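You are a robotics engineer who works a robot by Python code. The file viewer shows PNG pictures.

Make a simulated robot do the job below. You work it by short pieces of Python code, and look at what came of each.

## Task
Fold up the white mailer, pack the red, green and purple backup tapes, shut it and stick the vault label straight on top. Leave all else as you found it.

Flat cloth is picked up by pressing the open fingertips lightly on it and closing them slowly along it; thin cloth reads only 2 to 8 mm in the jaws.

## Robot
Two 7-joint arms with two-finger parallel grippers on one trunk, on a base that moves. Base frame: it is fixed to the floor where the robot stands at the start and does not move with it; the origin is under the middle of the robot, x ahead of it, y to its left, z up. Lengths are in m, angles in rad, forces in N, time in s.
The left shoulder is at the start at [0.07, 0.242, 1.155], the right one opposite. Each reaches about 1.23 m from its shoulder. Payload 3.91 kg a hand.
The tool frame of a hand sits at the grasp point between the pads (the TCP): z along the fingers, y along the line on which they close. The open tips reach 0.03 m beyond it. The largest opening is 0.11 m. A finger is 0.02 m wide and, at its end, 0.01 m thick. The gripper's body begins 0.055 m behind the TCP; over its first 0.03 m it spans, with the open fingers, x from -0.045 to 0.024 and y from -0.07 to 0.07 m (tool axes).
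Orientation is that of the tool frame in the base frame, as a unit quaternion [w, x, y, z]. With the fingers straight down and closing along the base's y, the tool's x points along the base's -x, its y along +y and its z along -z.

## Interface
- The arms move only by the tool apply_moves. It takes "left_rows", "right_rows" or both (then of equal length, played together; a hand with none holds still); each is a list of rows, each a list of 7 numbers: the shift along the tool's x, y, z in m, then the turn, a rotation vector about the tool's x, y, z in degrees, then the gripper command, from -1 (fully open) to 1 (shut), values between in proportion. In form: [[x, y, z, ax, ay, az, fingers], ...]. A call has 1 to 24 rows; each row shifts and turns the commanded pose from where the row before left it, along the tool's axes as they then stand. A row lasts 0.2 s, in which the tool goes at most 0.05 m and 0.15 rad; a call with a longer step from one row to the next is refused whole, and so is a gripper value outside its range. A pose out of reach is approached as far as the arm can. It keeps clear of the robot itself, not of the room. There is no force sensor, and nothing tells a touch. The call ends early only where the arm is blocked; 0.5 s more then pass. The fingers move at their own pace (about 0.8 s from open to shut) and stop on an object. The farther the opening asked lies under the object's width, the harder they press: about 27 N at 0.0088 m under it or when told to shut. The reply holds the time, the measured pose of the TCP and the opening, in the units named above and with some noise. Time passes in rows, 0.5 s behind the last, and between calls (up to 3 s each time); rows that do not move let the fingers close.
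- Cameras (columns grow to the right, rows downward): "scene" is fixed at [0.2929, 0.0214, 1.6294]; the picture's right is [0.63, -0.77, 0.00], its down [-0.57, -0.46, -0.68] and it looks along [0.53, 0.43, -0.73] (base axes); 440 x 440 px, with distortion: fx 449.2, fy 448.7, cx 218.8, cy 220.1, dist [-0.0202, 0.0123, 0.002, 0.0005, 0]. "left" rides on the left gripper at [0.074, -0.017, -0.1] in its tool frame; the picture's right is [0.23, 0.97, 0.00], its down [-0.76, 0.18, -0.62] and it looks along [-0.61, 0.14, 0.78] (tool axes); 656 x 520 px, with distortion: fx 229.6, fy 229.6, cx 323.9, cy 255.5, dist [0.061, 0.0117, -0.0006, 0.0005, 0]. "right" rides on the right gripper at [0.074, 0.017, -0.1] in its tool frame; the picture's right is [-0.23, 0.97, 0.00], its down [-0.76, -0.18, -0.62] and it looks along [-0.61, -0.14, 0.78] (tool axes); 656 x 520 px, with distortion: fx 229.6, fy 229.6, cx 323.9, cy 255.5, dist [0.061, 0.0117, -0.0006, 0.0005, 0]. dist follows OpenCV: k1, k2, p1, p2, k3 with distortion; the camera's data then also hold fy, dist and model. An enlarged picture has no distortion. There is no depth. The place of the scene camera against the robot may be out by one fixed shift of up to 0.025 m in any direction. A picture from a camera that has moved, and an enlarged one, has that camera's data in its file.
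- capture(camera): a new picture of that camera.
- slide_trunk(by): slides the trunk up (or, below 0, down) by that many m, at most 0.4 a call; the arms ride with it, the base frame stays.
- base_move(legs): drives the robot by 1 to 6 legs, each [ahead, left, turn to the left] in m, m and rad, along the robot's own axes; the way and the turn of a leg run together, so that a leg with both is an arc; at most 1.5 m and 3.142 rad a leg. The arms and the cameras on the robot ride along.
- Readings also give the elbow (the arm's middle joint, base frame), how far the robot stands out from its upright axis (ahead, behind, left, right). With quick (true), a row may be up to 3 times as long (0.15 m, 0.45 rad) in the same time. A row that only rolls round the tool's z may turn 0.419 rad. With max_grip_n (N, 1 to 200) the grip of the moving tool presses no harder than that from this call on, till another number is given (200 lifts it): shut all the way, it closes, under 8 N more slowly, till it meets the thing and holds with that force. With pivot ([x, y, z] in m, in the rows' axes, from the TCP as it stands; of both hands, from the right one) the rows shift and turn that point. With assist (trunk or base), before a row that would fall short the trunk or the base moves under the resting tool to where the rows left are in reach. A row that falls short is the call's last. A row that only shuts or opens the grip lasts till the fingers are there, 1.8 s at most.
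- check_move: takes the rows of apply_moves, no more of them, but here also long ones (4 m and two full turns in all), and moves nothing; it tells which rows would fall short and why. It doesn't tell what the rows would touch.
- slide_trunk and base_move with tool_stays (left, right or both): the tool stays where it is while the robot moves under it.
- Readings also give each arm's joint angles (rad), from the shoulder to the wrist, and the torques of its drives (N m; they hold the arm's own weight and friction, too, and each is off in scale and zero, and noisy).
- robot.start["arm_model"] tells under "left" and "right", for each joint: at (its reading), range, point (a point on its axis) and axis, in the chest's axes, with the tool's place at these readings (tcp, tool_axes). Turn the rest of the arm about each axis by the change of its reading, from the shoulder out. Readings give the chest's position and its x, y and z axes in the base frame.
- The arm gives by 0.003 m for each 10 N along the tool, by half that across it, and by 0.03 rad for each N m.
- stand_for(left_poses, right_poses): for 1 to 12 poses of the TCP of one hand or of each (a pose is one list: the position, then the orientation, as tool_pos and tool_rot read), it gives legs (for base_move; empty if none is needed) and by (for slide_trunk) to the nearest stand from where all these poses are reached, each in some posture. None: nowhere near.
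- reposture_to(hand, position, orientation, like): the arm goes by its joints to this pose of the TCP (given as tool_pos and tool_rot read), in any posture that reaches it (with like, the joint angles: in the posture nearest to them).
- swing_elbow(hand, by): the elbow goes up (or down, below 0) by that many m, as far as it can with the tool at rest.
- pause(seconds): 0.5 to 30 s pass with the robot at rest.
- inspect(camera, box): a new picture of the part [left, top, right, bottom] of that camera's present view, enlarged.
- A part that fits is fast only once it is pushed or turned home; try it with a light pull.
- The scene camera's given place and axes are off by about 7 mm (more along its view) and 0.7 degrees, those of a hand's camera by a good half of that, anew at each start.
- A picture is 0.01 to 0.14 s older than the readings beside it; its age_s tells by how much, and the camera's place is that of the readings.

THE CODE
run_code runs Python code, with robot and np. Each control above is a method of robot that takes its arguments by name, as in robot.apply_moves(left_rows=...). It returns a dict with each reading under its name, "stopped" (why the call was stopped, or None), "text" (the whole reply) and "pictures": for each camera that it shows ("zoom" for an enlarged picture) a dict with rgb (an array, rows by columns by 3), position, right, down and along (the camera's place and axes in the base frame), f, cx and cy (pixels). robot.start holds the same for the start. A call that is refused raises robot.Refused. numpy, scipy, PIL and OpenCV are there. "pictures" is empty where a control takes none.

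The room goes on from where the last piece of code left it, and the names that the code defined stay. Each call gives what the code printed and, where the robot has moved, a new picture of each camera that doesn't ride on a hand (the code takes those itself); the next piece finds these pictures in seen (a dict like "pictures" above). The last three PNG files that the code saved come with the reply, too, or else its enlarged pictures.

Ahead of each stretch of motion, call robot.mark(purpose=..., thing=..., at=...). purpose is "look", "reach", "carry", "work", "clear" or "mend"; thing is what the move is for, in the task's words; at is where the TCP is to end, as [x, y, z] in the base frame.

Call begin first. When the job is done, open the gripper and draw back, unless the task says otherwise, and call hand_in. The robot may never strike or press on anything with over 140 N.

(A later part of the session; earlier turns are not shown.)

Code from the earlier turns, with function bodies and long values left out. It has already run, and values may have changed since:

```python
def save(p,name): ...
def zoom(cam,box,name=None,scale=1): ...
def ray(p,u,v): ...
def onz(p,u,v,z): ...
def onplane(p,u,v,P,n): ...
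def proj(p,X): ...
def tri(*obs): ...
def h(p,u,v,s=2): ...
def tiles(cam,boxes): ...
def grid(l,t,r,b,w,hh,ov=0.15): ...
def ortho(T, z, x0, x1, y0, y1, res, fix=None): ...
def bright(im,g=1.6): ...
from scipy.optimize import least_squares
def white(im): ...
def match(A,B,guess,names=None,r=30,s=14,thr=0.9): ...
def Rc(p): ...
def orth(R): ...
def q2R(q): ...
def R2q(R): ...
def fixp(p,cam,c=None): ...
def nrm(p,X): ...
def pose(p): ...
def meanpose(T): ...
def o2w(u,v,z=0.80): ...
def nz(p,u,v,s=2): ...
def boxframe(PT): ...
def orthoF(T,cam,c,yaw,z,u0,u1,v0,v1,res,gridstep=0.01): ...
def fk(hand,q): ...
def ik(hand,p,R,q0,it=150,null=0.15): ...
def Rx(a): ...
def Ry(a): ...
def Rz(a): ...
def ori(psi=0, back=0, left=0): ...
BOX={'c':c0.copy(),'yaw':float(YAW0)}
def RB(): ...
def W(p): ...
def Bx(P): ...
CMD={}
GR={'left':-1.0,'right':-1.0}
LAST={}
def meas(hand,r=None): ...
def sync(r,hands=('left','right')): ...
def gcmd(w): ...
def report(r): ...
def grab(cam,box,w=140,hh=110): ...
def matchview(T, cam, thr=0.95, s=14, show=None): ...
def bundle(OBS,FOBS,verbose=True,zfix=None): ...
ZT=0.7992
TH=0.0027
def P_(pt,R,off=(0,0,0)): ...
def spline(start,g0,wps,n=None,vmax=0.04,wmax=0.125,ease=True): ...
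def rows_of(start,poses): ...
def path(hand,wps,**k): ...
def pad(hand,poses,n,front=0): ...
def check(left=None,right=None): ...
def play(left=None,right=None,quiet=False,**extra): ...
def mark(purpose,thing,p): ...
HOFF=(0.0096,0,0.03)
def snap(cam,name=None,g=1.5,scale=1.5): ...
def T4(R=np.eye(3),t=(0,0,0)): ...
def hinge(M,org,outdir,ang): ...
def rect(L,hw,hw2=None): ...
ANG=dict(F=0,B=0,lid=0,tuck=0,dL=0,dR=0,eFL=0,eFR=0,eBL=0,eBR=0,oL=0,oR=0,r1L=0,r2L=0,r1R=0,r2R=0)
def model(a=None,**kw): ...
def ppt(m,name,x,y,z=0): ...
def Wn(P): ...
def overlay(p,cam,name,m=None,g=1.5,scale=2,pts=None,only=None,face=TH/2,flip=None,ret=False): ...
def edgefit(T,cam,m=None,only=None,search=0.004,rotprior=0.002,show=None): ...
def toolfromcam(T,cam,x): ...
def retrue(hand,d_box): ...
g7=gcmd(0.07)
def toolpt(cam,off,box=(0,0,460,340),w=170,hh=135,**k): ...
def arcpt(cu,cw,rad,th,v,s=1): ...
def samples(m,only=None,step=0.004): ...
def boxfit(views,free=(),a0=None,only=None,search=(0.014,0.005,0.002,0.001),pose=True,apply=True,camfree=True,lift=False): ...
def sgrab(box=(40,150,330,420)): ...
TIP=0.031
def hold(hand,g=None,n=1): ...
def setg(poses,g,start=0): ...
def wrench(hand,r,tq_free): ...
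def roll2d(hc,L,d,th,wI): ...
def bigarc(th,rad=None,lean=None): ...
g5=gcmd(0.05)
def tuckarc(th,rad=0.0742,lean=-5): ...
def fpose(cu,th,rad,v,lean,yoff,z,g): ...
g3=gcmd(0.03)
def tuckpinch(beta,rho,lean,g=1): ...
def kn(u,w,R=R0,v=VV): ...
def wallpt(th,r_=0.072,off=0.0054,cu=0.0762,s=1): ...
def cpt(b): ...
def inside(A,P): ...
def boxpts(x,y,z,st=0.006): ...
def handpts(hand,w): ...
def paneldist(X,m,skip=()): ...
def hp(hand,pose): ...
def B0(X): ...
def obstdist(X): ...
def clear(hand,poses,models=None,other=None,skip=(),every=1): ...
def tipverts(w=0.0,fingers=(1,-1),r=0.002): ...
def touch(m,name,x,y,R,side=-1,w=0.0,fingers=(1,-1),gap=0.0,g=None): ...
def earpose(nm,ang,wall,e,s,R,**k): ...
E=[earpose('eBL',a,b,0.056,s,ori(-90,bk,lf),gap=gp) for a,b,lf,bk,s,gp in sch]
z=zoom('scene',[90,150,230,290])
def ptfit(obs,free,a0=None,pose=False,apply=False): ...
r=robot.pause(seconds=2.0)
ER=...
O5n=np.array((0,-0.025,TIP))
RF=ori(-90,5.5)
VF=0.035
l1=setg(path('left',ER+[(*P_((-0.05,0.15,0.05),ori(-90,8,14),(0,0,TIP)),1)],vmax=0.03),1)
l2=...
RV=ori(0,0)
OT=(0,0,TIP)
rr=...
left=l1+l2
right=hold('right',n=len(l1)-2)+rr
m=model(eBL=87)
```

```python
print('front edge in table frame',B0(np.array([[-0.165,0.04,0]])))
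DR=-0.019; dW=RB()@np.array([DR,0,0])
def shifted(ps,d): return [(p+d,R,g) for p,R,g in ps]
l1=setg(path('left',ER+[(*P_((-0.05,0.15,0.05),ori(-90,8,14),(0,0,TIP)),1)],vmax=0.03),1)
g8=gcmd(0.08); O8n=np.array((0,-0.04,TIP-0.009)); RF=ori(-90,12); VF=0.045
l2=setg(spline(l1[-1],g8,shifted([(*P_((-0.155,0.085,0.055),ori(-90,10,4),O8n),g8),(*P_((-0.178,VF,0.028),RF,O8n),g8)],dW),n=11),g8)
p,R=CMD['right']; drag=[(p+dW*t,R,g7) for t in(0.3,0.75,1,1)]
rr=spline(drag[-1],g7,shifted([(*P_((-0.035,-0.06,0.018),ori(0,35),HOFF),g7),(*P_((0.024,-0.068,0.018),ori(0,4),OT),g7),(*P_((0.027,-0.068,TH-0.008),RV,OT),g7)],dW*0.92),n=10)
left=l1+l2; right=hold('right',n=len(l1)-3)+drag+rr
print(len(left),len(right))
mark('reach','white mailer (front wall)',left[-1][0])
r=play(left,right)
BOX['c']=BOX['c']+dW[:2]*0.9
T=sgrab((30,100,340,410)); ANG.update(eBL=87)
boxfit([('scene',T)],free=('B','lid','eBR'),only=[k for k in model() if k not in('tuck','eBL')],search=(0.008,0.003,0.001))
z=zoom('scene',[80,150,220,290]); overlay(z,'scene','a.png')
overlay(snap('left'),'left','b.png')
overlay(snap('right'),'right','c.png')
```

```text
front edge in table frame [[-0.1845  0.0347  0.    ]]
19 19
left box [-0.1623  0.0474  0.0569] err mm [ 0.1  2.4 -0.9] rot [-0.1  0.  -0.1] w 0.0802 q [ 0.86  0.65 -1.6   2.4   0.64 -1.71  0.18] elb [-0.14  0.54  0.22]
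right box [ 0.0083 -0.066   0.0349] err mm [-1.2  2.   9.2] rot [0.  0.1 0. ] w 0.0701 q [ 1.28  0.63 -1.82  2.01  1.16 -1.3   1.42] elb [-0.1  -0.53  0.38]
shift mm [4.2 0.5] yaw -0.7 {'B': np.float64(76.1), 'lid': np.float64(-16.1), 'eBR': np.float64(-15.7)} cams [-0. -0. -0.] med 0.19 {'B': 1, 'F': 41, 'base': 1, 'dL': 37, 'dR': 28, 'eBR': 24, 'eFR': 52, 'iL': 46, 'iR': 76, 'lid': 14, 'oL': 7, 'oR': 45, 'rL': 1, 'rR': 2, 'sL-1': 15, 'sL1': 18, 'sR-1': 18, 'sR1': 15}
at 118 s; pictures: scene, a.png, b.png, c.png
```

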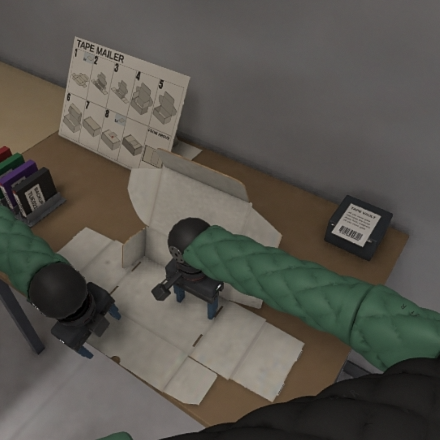

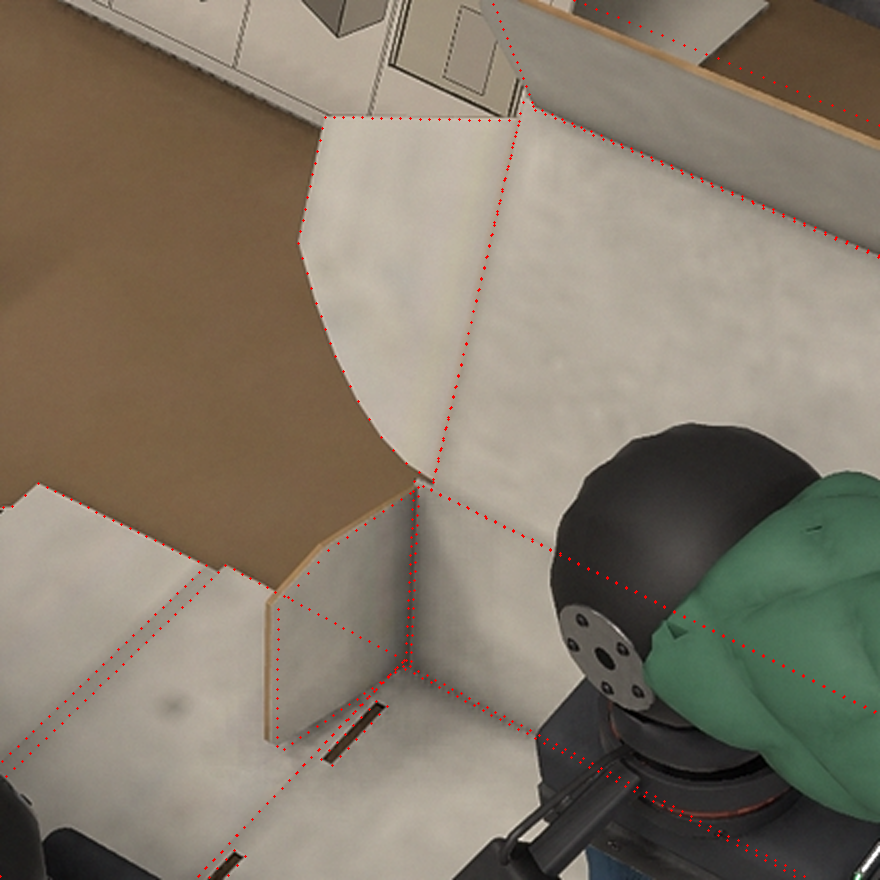

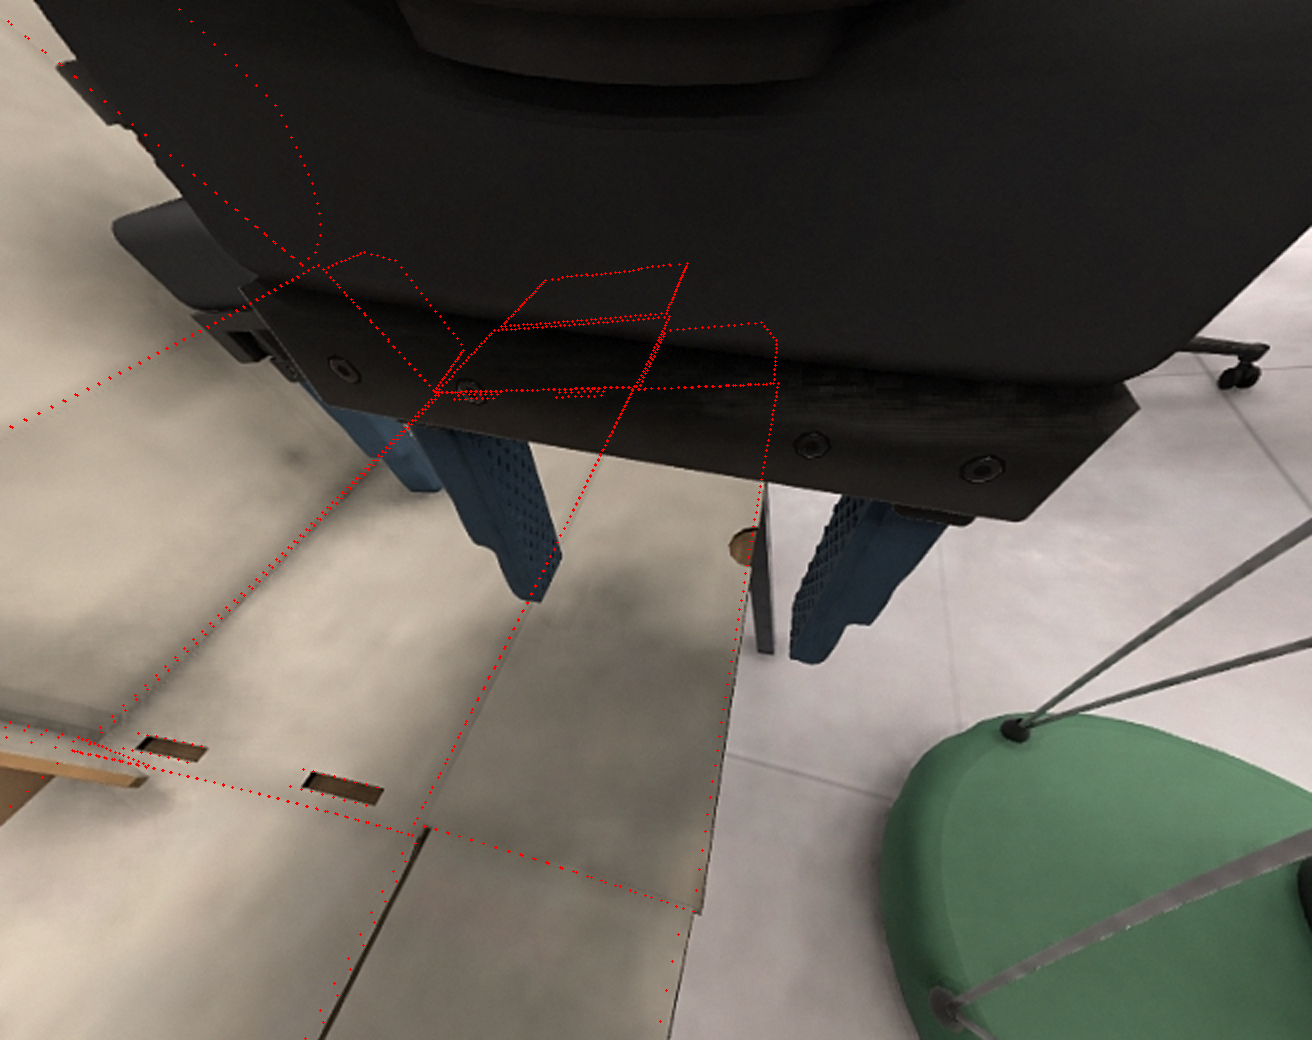

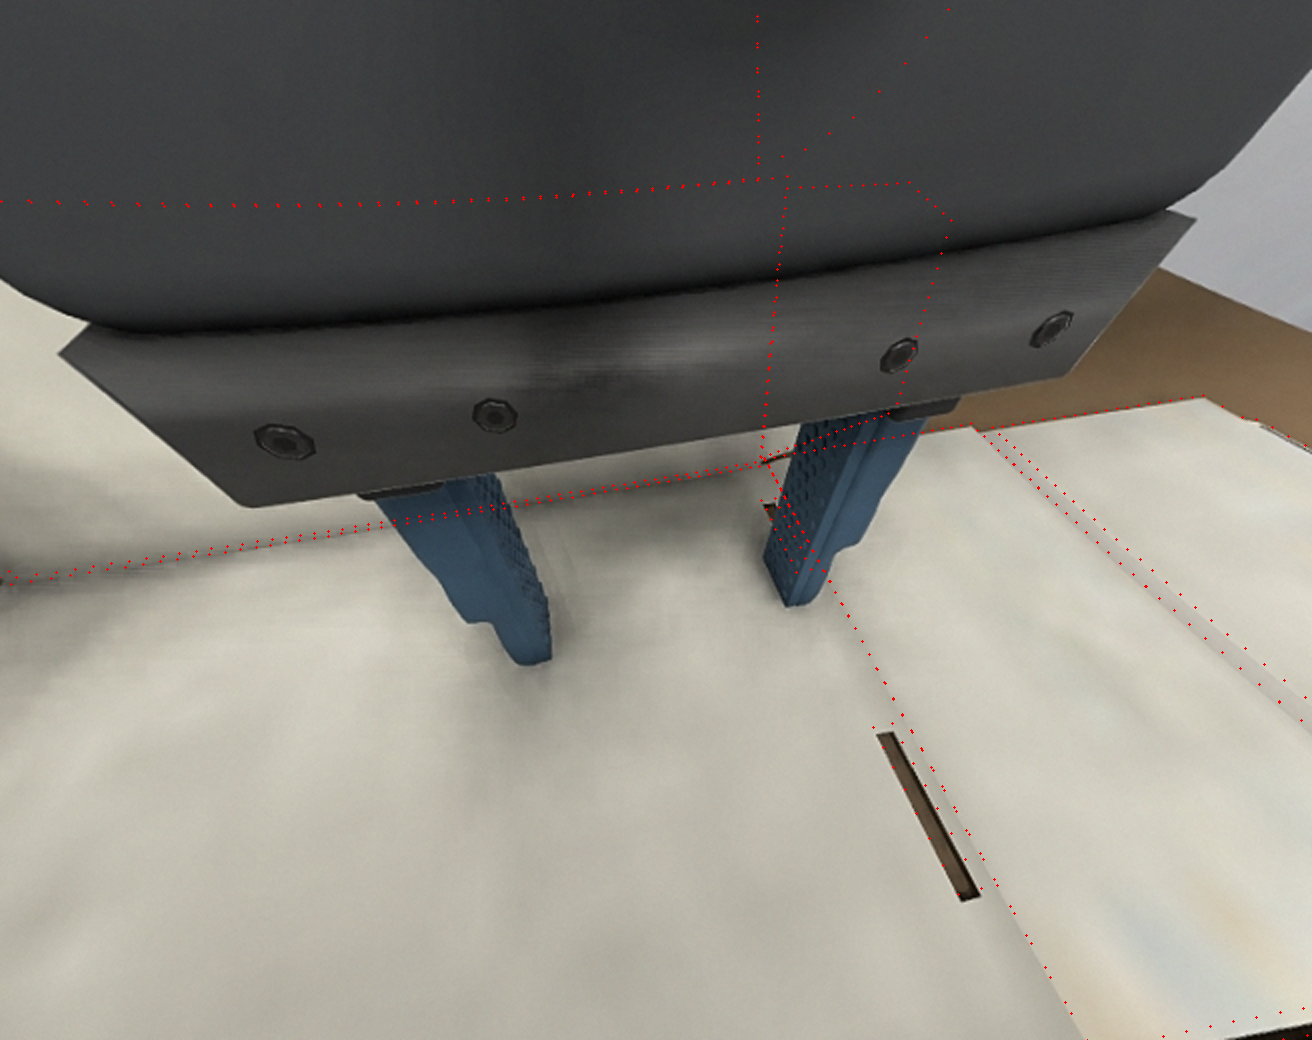

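```python
ptfit([('scene',z,'eBL',.0717,-.0074,268,738),('scene',z,'eBL',.0717,-.0712,269,603),('scene',z,'eBL',.0468,-.0834,318,546)],('eBL',),apply=True)
report(r); print('front edge in table frame',B0(np.array([[-0.165,0.045,0]])))
TL6=grab('left',(230,0,656,300),170,135)
x=boxfit([('left',TL6)],only=['F','eFL','sL1','sL-1','oL'],pose=False,apply=False,search=(0.004,0.002,0.001)); print('cam shift box',1000*RB().T@x[-3:])
p,R=toolfromcam(TL6,'left',np.r_[x[-3:],0,0,0]); print('pad',Bx(p+R@O8n),'cmd',Bx(CMD['left'][0]+CMD['left'][1]@O8n))
z=zoom('left',[230,200,340,310]); overlay(z,'left','a.png',pts=[W((u,0,-0.001)) for u in(-0.165,-0.162,-0.159,-0.156)])
z=zoom('scene',[85,325,159,399]); overlay(z,'scene','b.png',pts=[W((u,0,0)) for u in(-0.165,-0.162,-0.159,-0.156)])
```

```text
{'eBL': 84.1} shift [0. 0.] 0.0 res mm [0.8 0.5 1. ]
left box [-0.15    0.045   0.0569] err mm [ 0.1  2.4 -0.9] rot [-0.1  0.  -0.1] w 0.0802 q [ 0.86  0.65 -1.6   2.4   0.64 -1.71  0.18] elb [-0.13  0.54  0.22]
right box [ 0.022  -0.0663  0.0349] err mm [-1.2  1.9  9.2] rot [0.  0.1 0. ] w 0.0701 q [ 1.28  0.63 -1.82  2.01  1.16 -1.3   1.42] elb [-0.09 -0.53  0.38]
front edge in table frame [[-0.1972  0.0416  0.    ]]
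shift mm [-0. -0.] yaw 0.0 {} cams [1.3 0.5 1.8] med 0.11 {'F': 35, 'eFL': 16, 'oL': 16, 'sL-1': 18, 'sL1': 18}
cam shift box [1.314  0.3749 1.763 ]
pad [-0.1842  0.0456  0.0288] cmd [-0.1846  0.0422  0.028 ]
at 118 s; pictures: a.png, b.png
```

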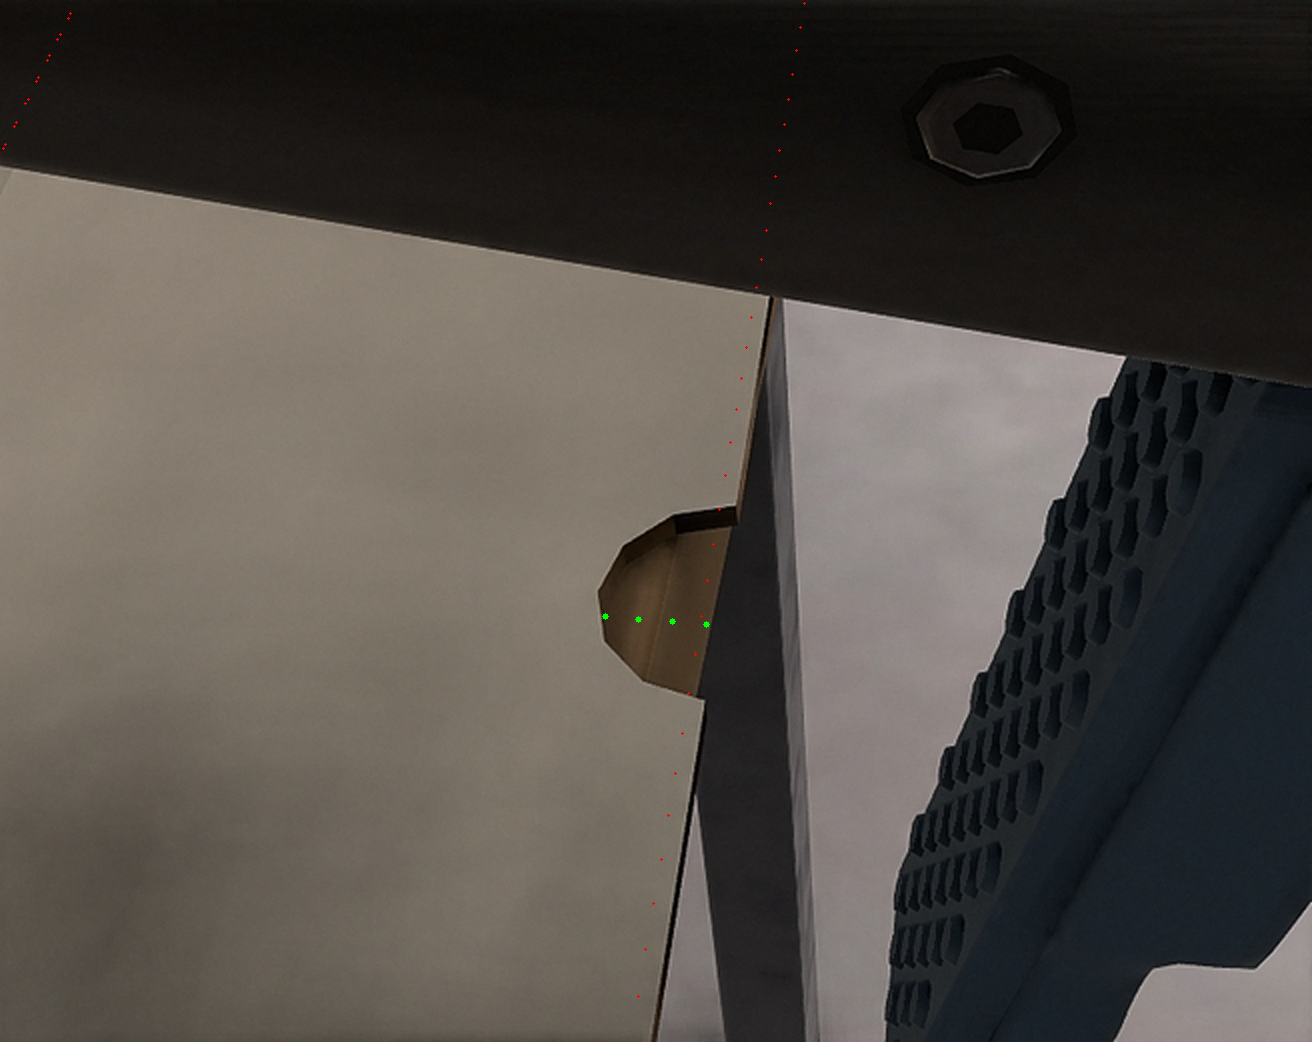

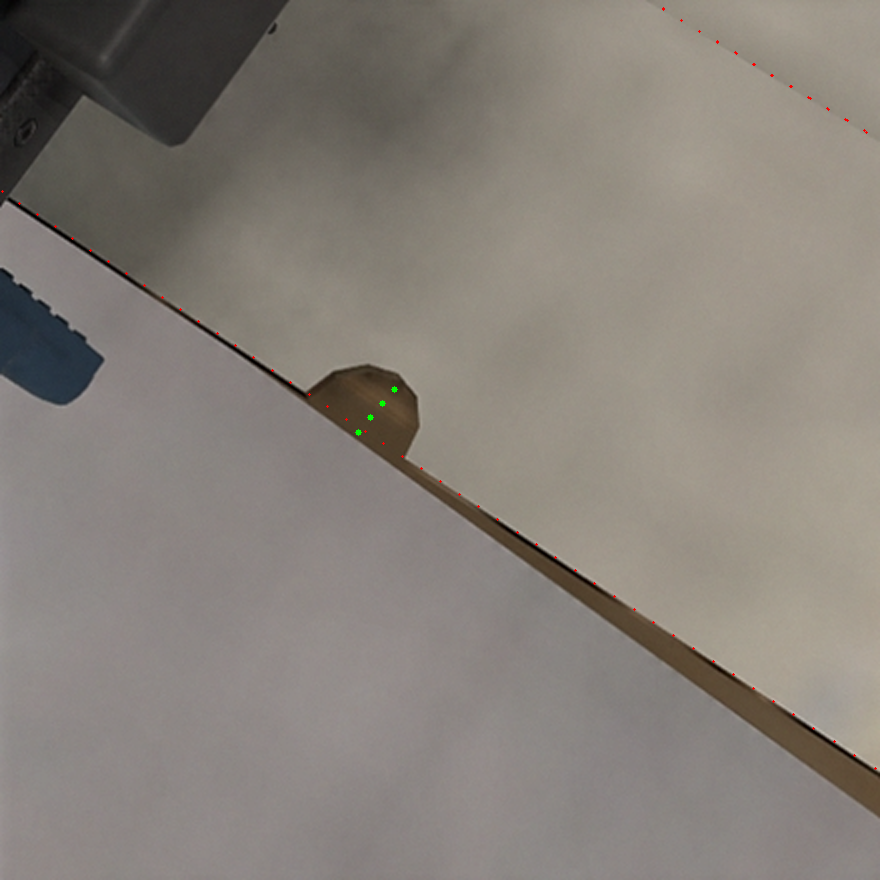

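```python
OCn=np.array((0,-0.04,TIP-0.008))
def fa(th,rad,lean): return (*P_(arcpt(-0.0762,0.0005,rad,th,VF,s=-1),ori(-90,lean),OCn),g8)
st1=[fa(12,0.101,11.5),fa(4,0.098,10.5),fa(0,0.094,10),fa(0,0.088,10),fa(0,0.0843,10)]+[fa(t,0.0843,10-4*t/70) for t in(2.5,7,13,20,28,37,46,55,64,73)]
M1=[model(F=t) for t in(0,0,0,0,0,2.5,7,13,20,28,37,46,55,64,73)]
sc2=[(84,0.06,5,2),(95,0.035,4,5),(107,0.03,3,9),(119,0.03,2,13),(130,0.03,1,16),(140,0.03,0,18),(147,0.03,0,19),(150,0.03,0,19)]
M2=[model(F=t) for t,_,_,_ in sc2]
st2=[touch(m,'F',0.075,-VF-0.003*lf/19,ori(-90,bk,lf),w=w,fingers=(-1,),g=g3) for m,(t,w,bk,lf) in zip(M2,sc2)]
def padtouch(m,name,x,y,R,w,s,g):
    "the pad's tip edge of finger s on the panel's outer face"
    M=m[name][0]; n=-M[:3,2]; V,r_=tipverts(w,(s,)); d=(V@R.T)@n; wt=np.exp(-(d-d.min())/0.002); v=(wt@V)/wt.sum()
    return (*P_(ppt(m,name,x,y,0)+n*(TH/2+r_+(v@R.T@n-d.min())),R,v),g)
clear('left',(st1+st2)[2:],(M1+M2)[2:]); check(st1+st2)
```

```text
0 [-0.135  0.045  0.03 ] low -9 other 46 rack 300 |  f+:F4 f-:F5
1 [-0.129  0.045  0.03 ] low -9 other 45 rack 297 |  f+:F4 f-:F0
2 [-0.125  0.045  0.03 ] low -9 other 45 rack 296 |  f+:F4 f-:F0
3 [-0.125  0.045  0.034] low -5 other 45 rack 296 |  f+:F7 f-:F0
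4 [-0.124  0.045  0.04 ] low 1 other 45 rack 296 |  f+:F13 f-:F0
5 [-0.123  0.045  0.049] low 9 other 45 rack 296 |  f-:F0
6 [-0.119  0.045  0.058] low 19 other 41 rack 296 |  f-:F0
7 [-0.114  0.045  0.069] low 30 other 36 rack 295 |  f-:F0
8 [-0.107  0.045  0.08 ] low 41 other 31 rack 294 |  f-:F0
9 [-0.098  0.045  0.089] low 51 other 30 rack 293 |  f-:F0
10 [-0.088  0.045  0.097] low 60 other 31 rack 292 |  f-:F0
11 [-0.076  0.045  0.104] low 67 other 32 rack 290 |  f-:F0
12 [-0.063  0.045  0.108] low 72 other 32 rack 288 |  f-:F0
13 [-0.058  0.047  0.107] low 73 other 36 rack 281 |  f-:F2
14 [-0.056  0.048  0.107] low 73 other 41 rack 271 |  f-:F0
15 [-0.042  0.05   0.104] low 70 other 39 rack 258 |  f-:F0
16 [-0.027  0.051  0.099] low 65 other 36 rack 246 |  f-:F0
17 [-0.014  0.051  0.091] low 58 other 35 rack 238 |  f+:F19 f-:F0
18 [-0.004  0.051  0.082] low 49 other 32 rack 232 |  f+:F18 f-:F0
19 [0.002 0.051 0.075] low 42 other 30 rack 229 |  f+:F18 f-:F0
20 [0.005 0.051 0.072] low 39 other 29 rack 229 |  f+:F18 f-:F0
every row is in reach
at 118 s; pictures: scene
```

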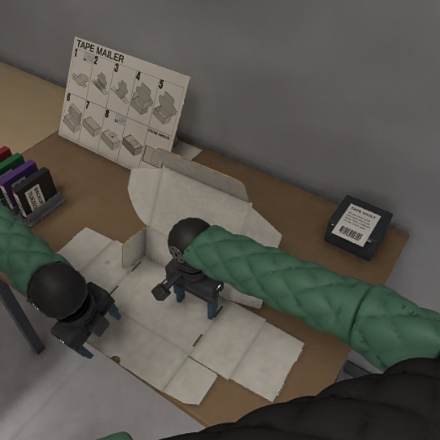

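```python
mark('work','white mailer (front wall)',st2[-1][0])
r=play(st1+st2); print(r['left_joint torques'])
m=model(F=149)
z=zoom('scene',[60,220,240,400]); overlay(z,'scene','a.png',m=m)
overlay(snap('left'),'left','b.png',m=m)
overlay(snap('right'),'right','c.png',m=m)
```

```text
left box [0.002  0.0539 0.0747] err mm [-2.7  2.6  2.6] rot [-0.3  0.9 -0.2] w 0.0324 q [ 0.89  0.78 -1.35  2.14  1.12 -1.27 -0.24] elb [-0.15  0.6   0.26]
right box [ 0.0246 -0.0678  0.0347] err mm [1.4 0.4 9. ] rot [-0.  -0.1 -0.4] w 0.07 q [ 1.28  0.63 -1.82  2.01  1.15 -1.3   1.42] elb [-0.09 -0.53  0.38]
[36.62, 14.43, 11.26, 2.22, -2.16, 0.05, -0.52]
at 124 s; pictures: scene, a.png, b.png, c.png
```

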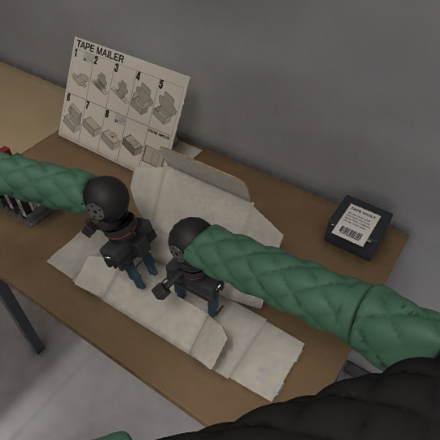

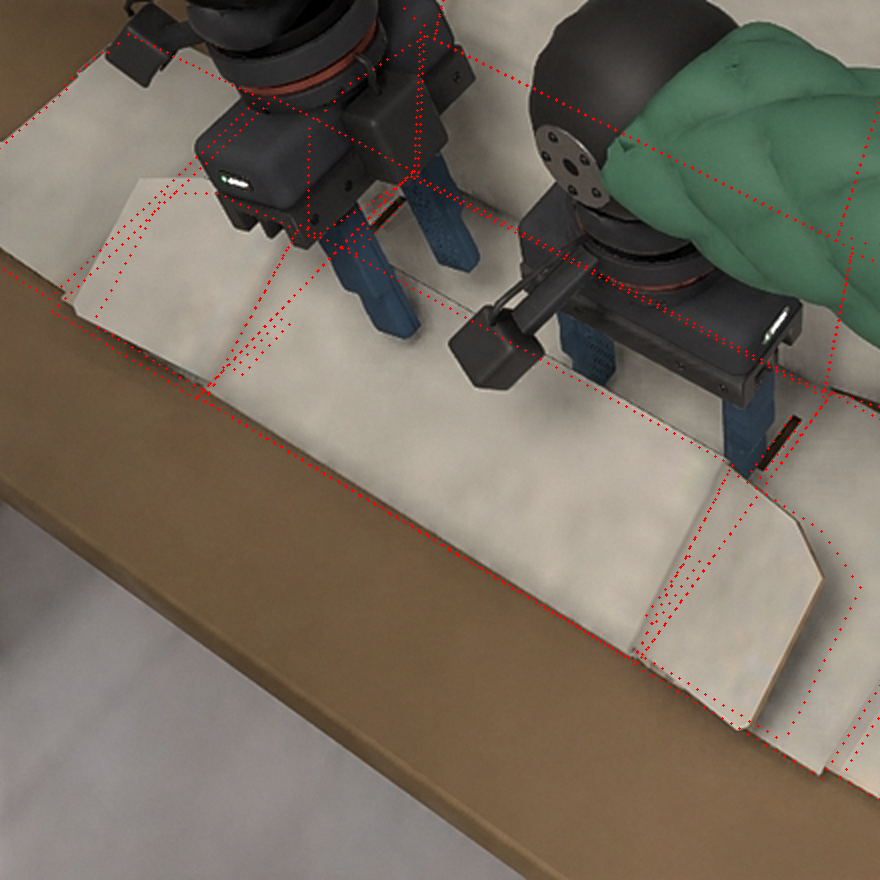

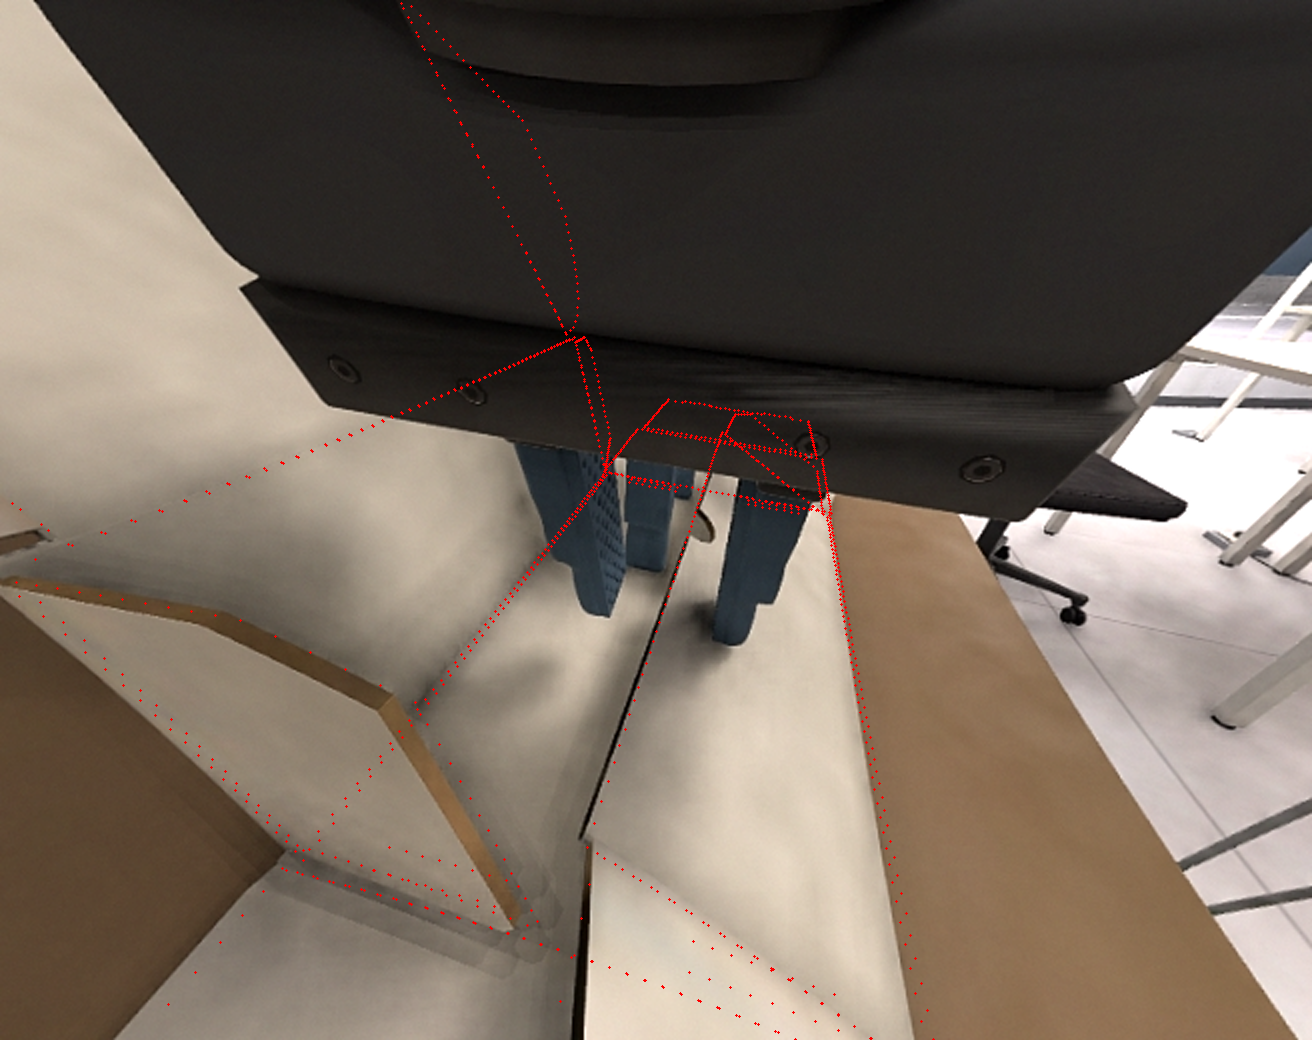

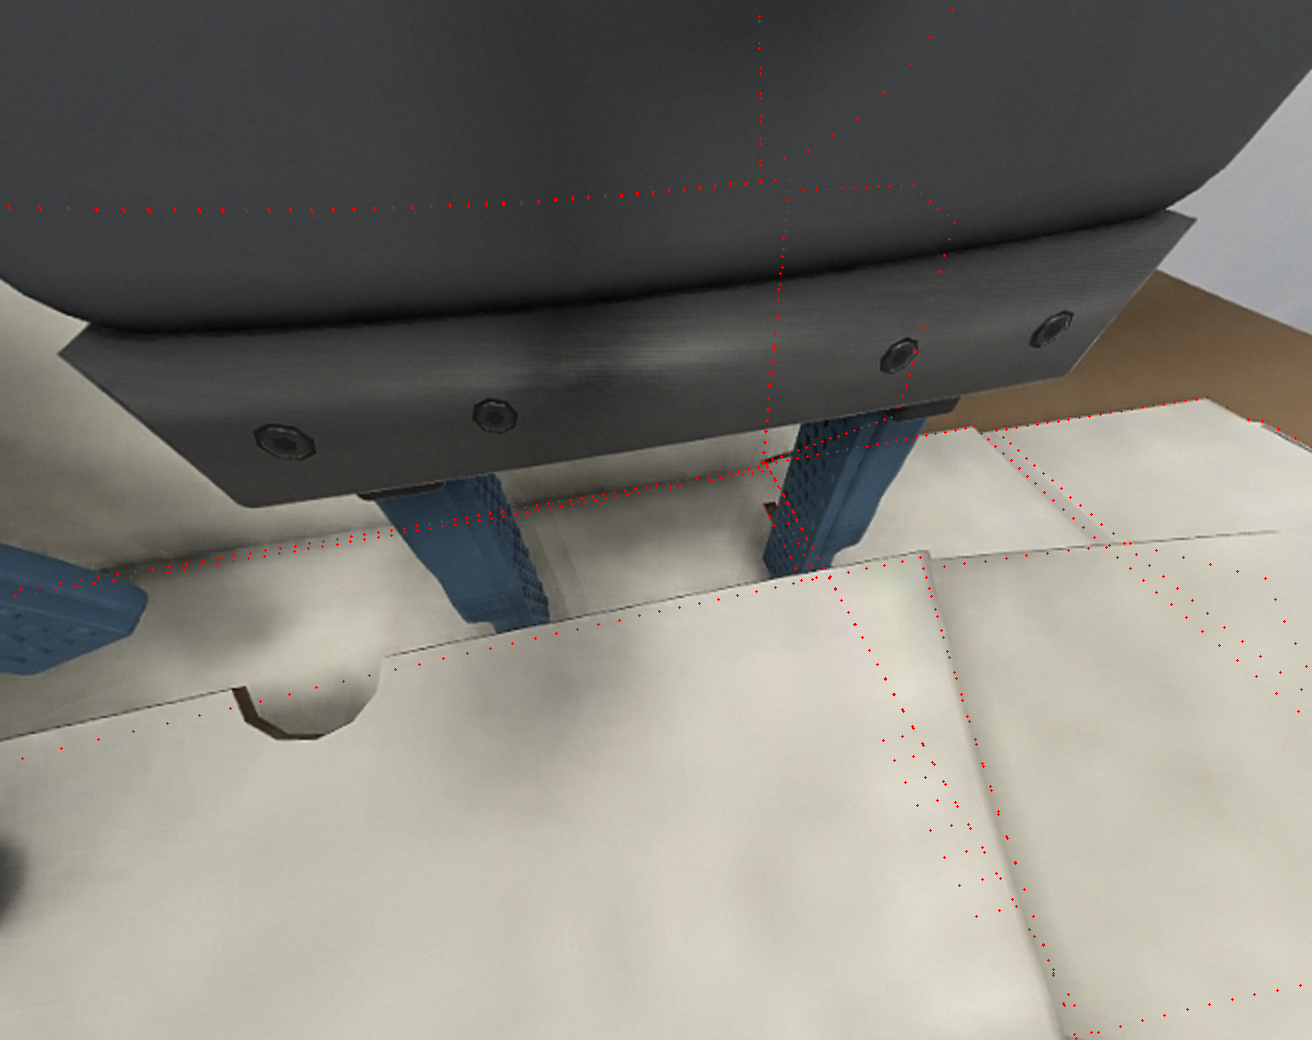

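```python
r=robot.pause(seconds=3.5); print(r['left_joint torques'])
bk=[touch(model(F=t),'F',0.075,-VF-0.003*lf/19,ori(-90,b_,lf),w=0.03,fingers=(-1,),g=g3) for t,b_,lf in((140,0,18),(125,1,15),(108,2,11),(92,3,8),(78,4,6))]
wps=bk+[(*P_((-0.10,0.065,0.105),ori(-86,4,5),OT),g3),(*P_((-0.125,0.13,0.11),ori(-75,5,6),OT),1),(*P_((-0.135,0.165,0.075),ori(-66,8,6),OT),1)]
left=path('left',wps,vmax=0.03)
i0=[i for i,p in enumerate(left) if p[2]>g3+1e-3][0]; left=setg(setg(left,g3),1,i0+1)
clear('left',left[4:],model(F=84,eFL=-10,eFR=-10))
```

```text
[37.57, 14.22, 12.09, 4.53, -1.41, -0.05, -0.43]
0 [-0.092  0.055  0.117] low 83 other 57 rack 278 |  f+:F9 f-:F18
1 [-0.105  0.071  0.137] low 103 other 84 rack 280 |  f+:F16
2 [-0.116  0.098  0.139] low 106 other 111 rack 269 | 
3 [-0.126  0.127  0.141] low 108 other 140 rack 258 | 
4 [-0.133  0.15   0.132] low 99 other 158 rack 240 | 
5 [-0.138  0.164  0.113] low 79 other 166 rack 221 | 
6 [-0.139  0.168  0.106] low 72 other 168 rack 216 |
at 127 s; pictures: scene
```

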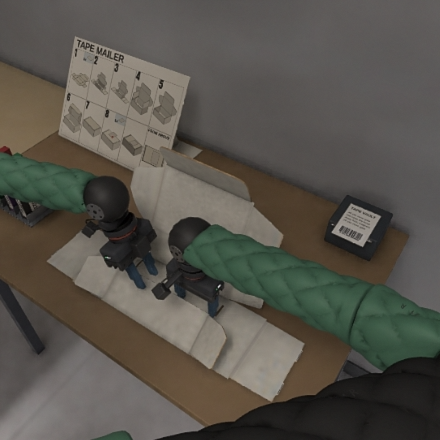

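```python
mark('reach','white mailer (left front ear)',left[-1][0])
r=play(left)
ANG.update(F=84,eFL=-10,eFR=-10)
T=sgrab((30,100,340,410))
boxfit([('scene',T)],free=('B','lid','eBR'),only=['dL','dR','eBR','iL','iR','oL','oR','lid','sR1','sR-1','sL1'],search=(0.005,0.002,0.001))
z=zoom('scene',[60,220,240,400]); overlay(z,'scene','a.png')
pl=snap('left'); overlay(pl,'left','b.png')
prr=snap('right'); overlay(prr,'right','c.png')
```

```text
left box [-0.1322  0.1483  0.1316] err mm [  7.2 -19.9  26.1] rot [ 0.6  1.2 -6.2] w 0.0 q [ 0.85  0.96 -1.37  2.52  0.9  -1.55  0.29] elb [-0.21  0.67  0.3 ]
right box [ 0.0247 -0.0679  0.0347] err mm [1.5 0.4 9. ] rot [-0.  -0.1 -0.4] w 0.07 q [ 1.28  0.63 -1.82  2.01  1.15 -1.3   1.42] elb [-0.08 -0.54  0.38]
shift mm [4.8 0.5] yaw -0.94 {'B': np.float64(76.1), 'lid': np.float64(-16.4), 'eBR': np.float64(-14.7)} cams [-0. -0. -0.] med 0.18 {'dL': 37, 'dR': 28, 'eBR': 24, 'iL': 42, 'iR': 76, 'lid': 14, 'oL': 7, 'oR': 32, 'sL1': 18, 'sR-1': 17, 'sR1': 13}
at 130 s; pictures: scene, a.png, b.png, c.png
```

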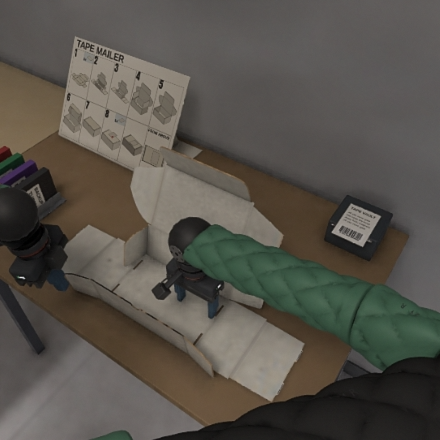

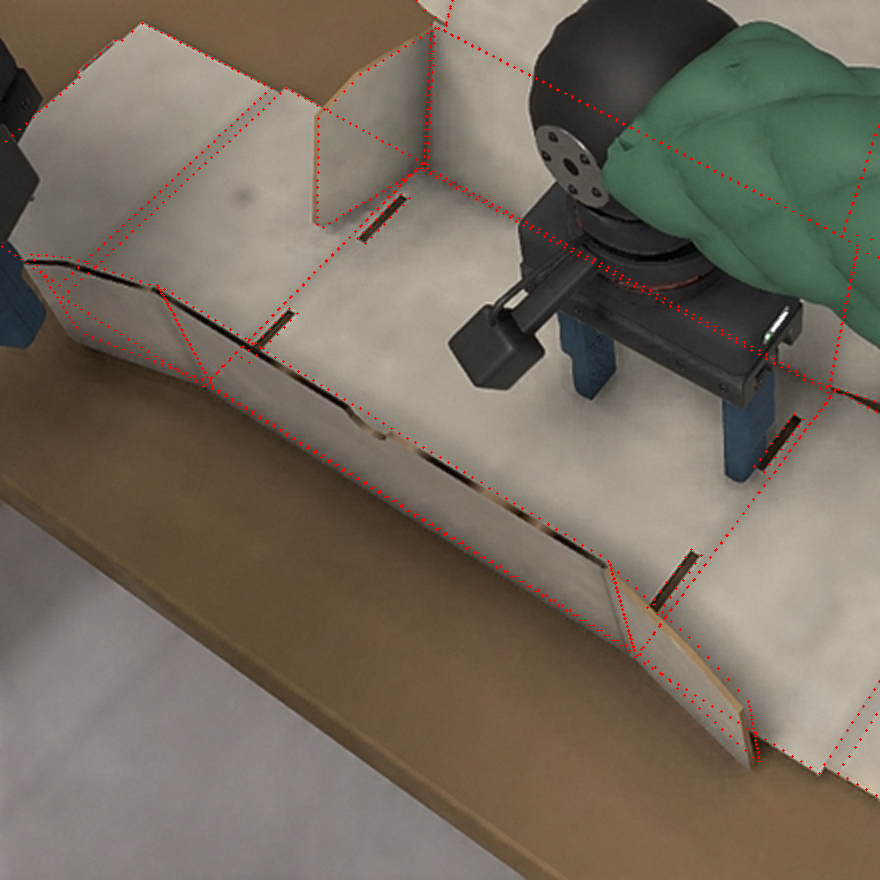

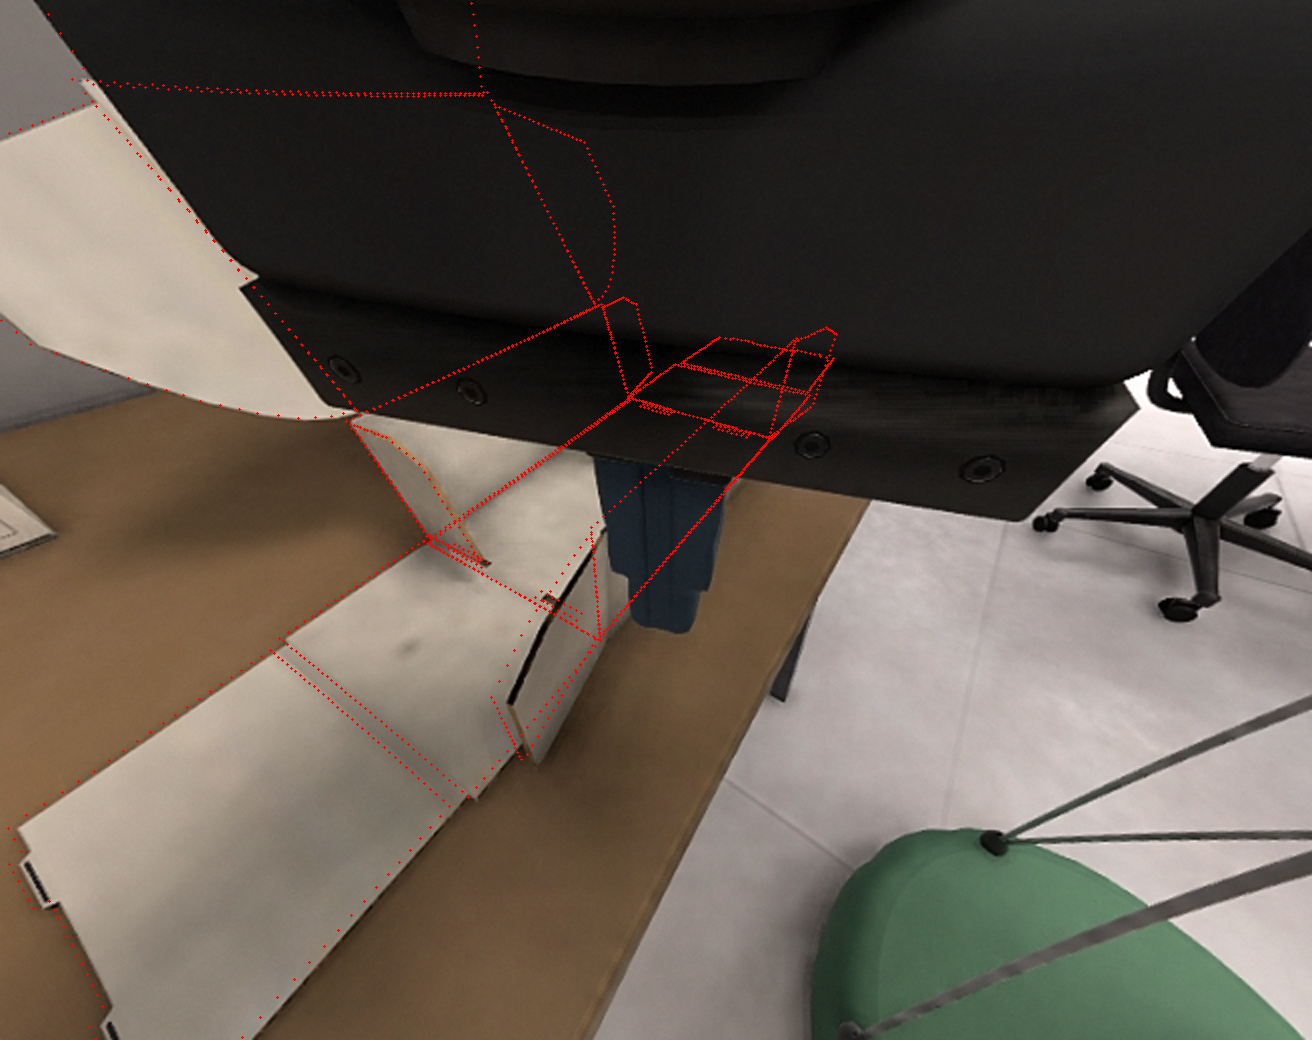

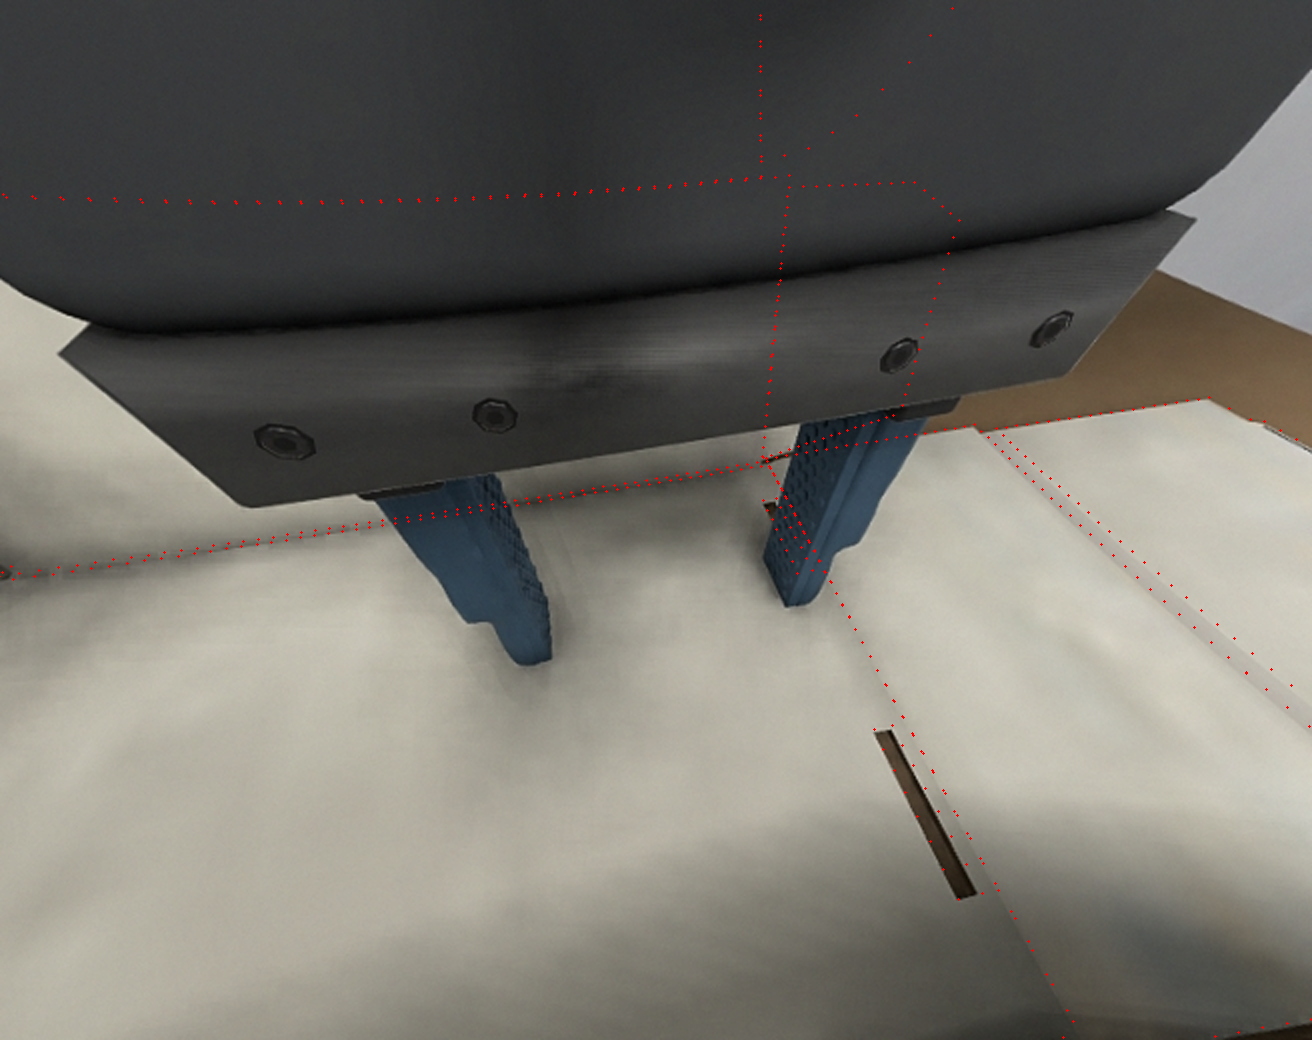

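```python
print(r['text'][:700])
for i,p in enumerate(left): print(i,Bx(p[0]))
ptfit([('scene',z,'F',.0889,-.1176,156,289),('scene',z,'F',.0889,.1176,607,566),('scene',z,'eFL',.0717,.0712,27,262),('scene',z,'eFL',.0468,.0834,68,264),('scene',z,'eFR',.0717,-.0712,741,711),('scene',z,'eFR',.0717,-.0074,753,766)],('F','eFL','eFR'),apply=True)
```

```text
clock: 130.0
left_tool_pos: [0.4842, 0.5954, 0.9308]
left_tool_rot: [0.075, 0.534, 0.842, -0.007]
left_width: 0.0
left_joint angles: [0.853, 0.956, -1.372, 2.524, 0.902, -1.55, 0.29]
left_joint torques: [27.57, 16.21, 7.46, 9.68, 0.16, -0.57, -0.31]
left_elbow: [0.3451, 1.1023, 1.0978]
left hand out of reach, approached as far as the arm can: row 9 (row 9: joint 4 at its end (1 is at the shoulder); short by 0.004 m and 0.017 rad)
right_tool_pos: [0.6661, 0.3998, 0.8339]
right_tool_rot: [0.001, -0.063, 0.998, 0.0]
right_width: 0.07
right_joint angles: [1.276, 0.628, -1.822, 2.012, 1.152, -1.302, 1.424]
right_joint torques: [30.85, 1.31, 5.42, -0.83, 0.74, 0.58, 0.15]
right_elbow: [0.614, -0.0
0 [-0.0053  0.0506  0.0779]
1 [-0.0215  0.05    0.0923]
2 [-0.0479  0.0492  0.1037]
3 [-0.0772  0.048   0.1049]
4 [-0.0975  0.0534  0.1171]
5 [-0.1106  0.0689  0.1366]
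6 [-0.1226  0.0953  0.1394]
7 [-0.1326  0.1247  0.1407]
8 [-0.1406  0.1468  0.1321]
9 [-0.1454  0.161   0.1128]
10 [-0.1468  0.1653  0.1055]
{'F': 83.6, 'eFL': -11.4, 'eFR': -11.7} shift [ 0. -0.] 0.0 res mm [0.9 0.8 0.7 1.4 0.6 0.5]
at 130 s; pictures: none, as the robot has not moved
```

```python
def play(left=None,right=None,quiet=False,**extra):
    n=max(len(left or []),len(right or [])); seq={hd:pad(hd,ps,n) for hd,ps in(('left',left),('right',right)) if ps}
    k=int(np.ceil(n/24)); cuts=np.round(np.linspace(0,n,k+1)).astype(int)
    for a,b in zip(cuts,cuts[1:]):
        r=robot.apply_moves(**{hd+'_rows':rows_of(CMD[hd],ps[a:b]) for hd,ps in seq.items()},**extra)
        for hd,ps in seq.items(): CMD[hd]=ps[b-1][:2]; GR[hd]=ps[b-1][2]
        LAST['r']=r; bad=[l for l in r['text'].split('\n') if 'out of reach' in l or 'short' in l or 'blocked' in l]
        if r['stopped'] or bad:
            print('!!!',r['stopped'],bad,'chunk',a,b); r['bad']=True
            for hd in seq:
                if np.linalg.norm(meas(hd)[0]-CMD[hd][0])>0.003: print('   resync',hd); CMD[hd]=meas(hd)
            break
    if not quiet: report(r)
    return r
sync(r,('left',))
sch=[(-11,84,-66,8,9,.024,.010),(-2,85,-62,8,9,.024,0),(20,87,-54,8,8,.022,0),(45,87,-44,10,5,.02,0),(68,86,-34,12,0,.02,0),(90,84,-24,12,-3,.02,0),(112,84,-14,12,-6,.02,0),(135,83,-6,12,-9,.018,0),(158,82,0,12,-11,.018,0)]
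E=[earpose('eFL',a,b,0.053,s,ori(ps,bk,lf),gap=gp) for a,b,ps,lf,bk,s,gp in sch]
app=[(*P_((-0.123,0.162,0.06),ori(-70,7,7),OT),1)]
a1=setg(path('left',app+[E[0][0]]),1)
clear('left',a1); clear('left',[e[0] for e in E],[e[1] for e in E])
left=setg(path('left',app+[e[0] for e in E],vmax=0.03,wmax=0.12),1); print(len(left)); check(left)
```

```text
0 [-0.131  0.16   0.106] low 73 other 160 rack 217 | 
1 [-0.124  0.169  0.079] low 45 other 162 rack 202 |  f+:eFL10
2 [-0.116  0.173  0.049] low 16 other 165 rack 191 |  f+:eFL5 f-:eFL19
0 [-0.116  0.173  0.049] low 16 other 165 rack 191 |  f+:eFL6 f-:eFL19
1 [-0.099  0.177  0.051] low 18 other 165 rack 180 |  f+:eFL0 f-:eFL8
2 [-0.077  0.175  0.051] low 18 other 153 rack 173 |  f+:eFL0 f-:eFL4
3 [-0.05   0.168  0.05 ] low 17 other 138 rack 169 |  f+:eFL0 f-:eFL0
4 [-0.033  0.157  0.051] low 17 other 112 rack 172 |  f+:eFL4 f-:eFL0
5 [-0.028  0.137  0.053] low 20 other 85 rack 190 |  f+:eFL8 f-:eFL0
6 [-0.02   0.114  0.053] low 19 other 58 rack 213 |  f+:eFL9 f-:eFL0 body:eBL11
7 [-0.025  0.095  0.05 ] low 16 other 40 rack 233 |  f+:eFL6 f-:eFL0 body:eBL5
8 [-0.042  0.08   0.048] low 14 other 27 rack 250 |  f+:eFL2 f-:eFL0 body:eBL17
16
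every row is in reach
at 130 s; pictures: scene
```

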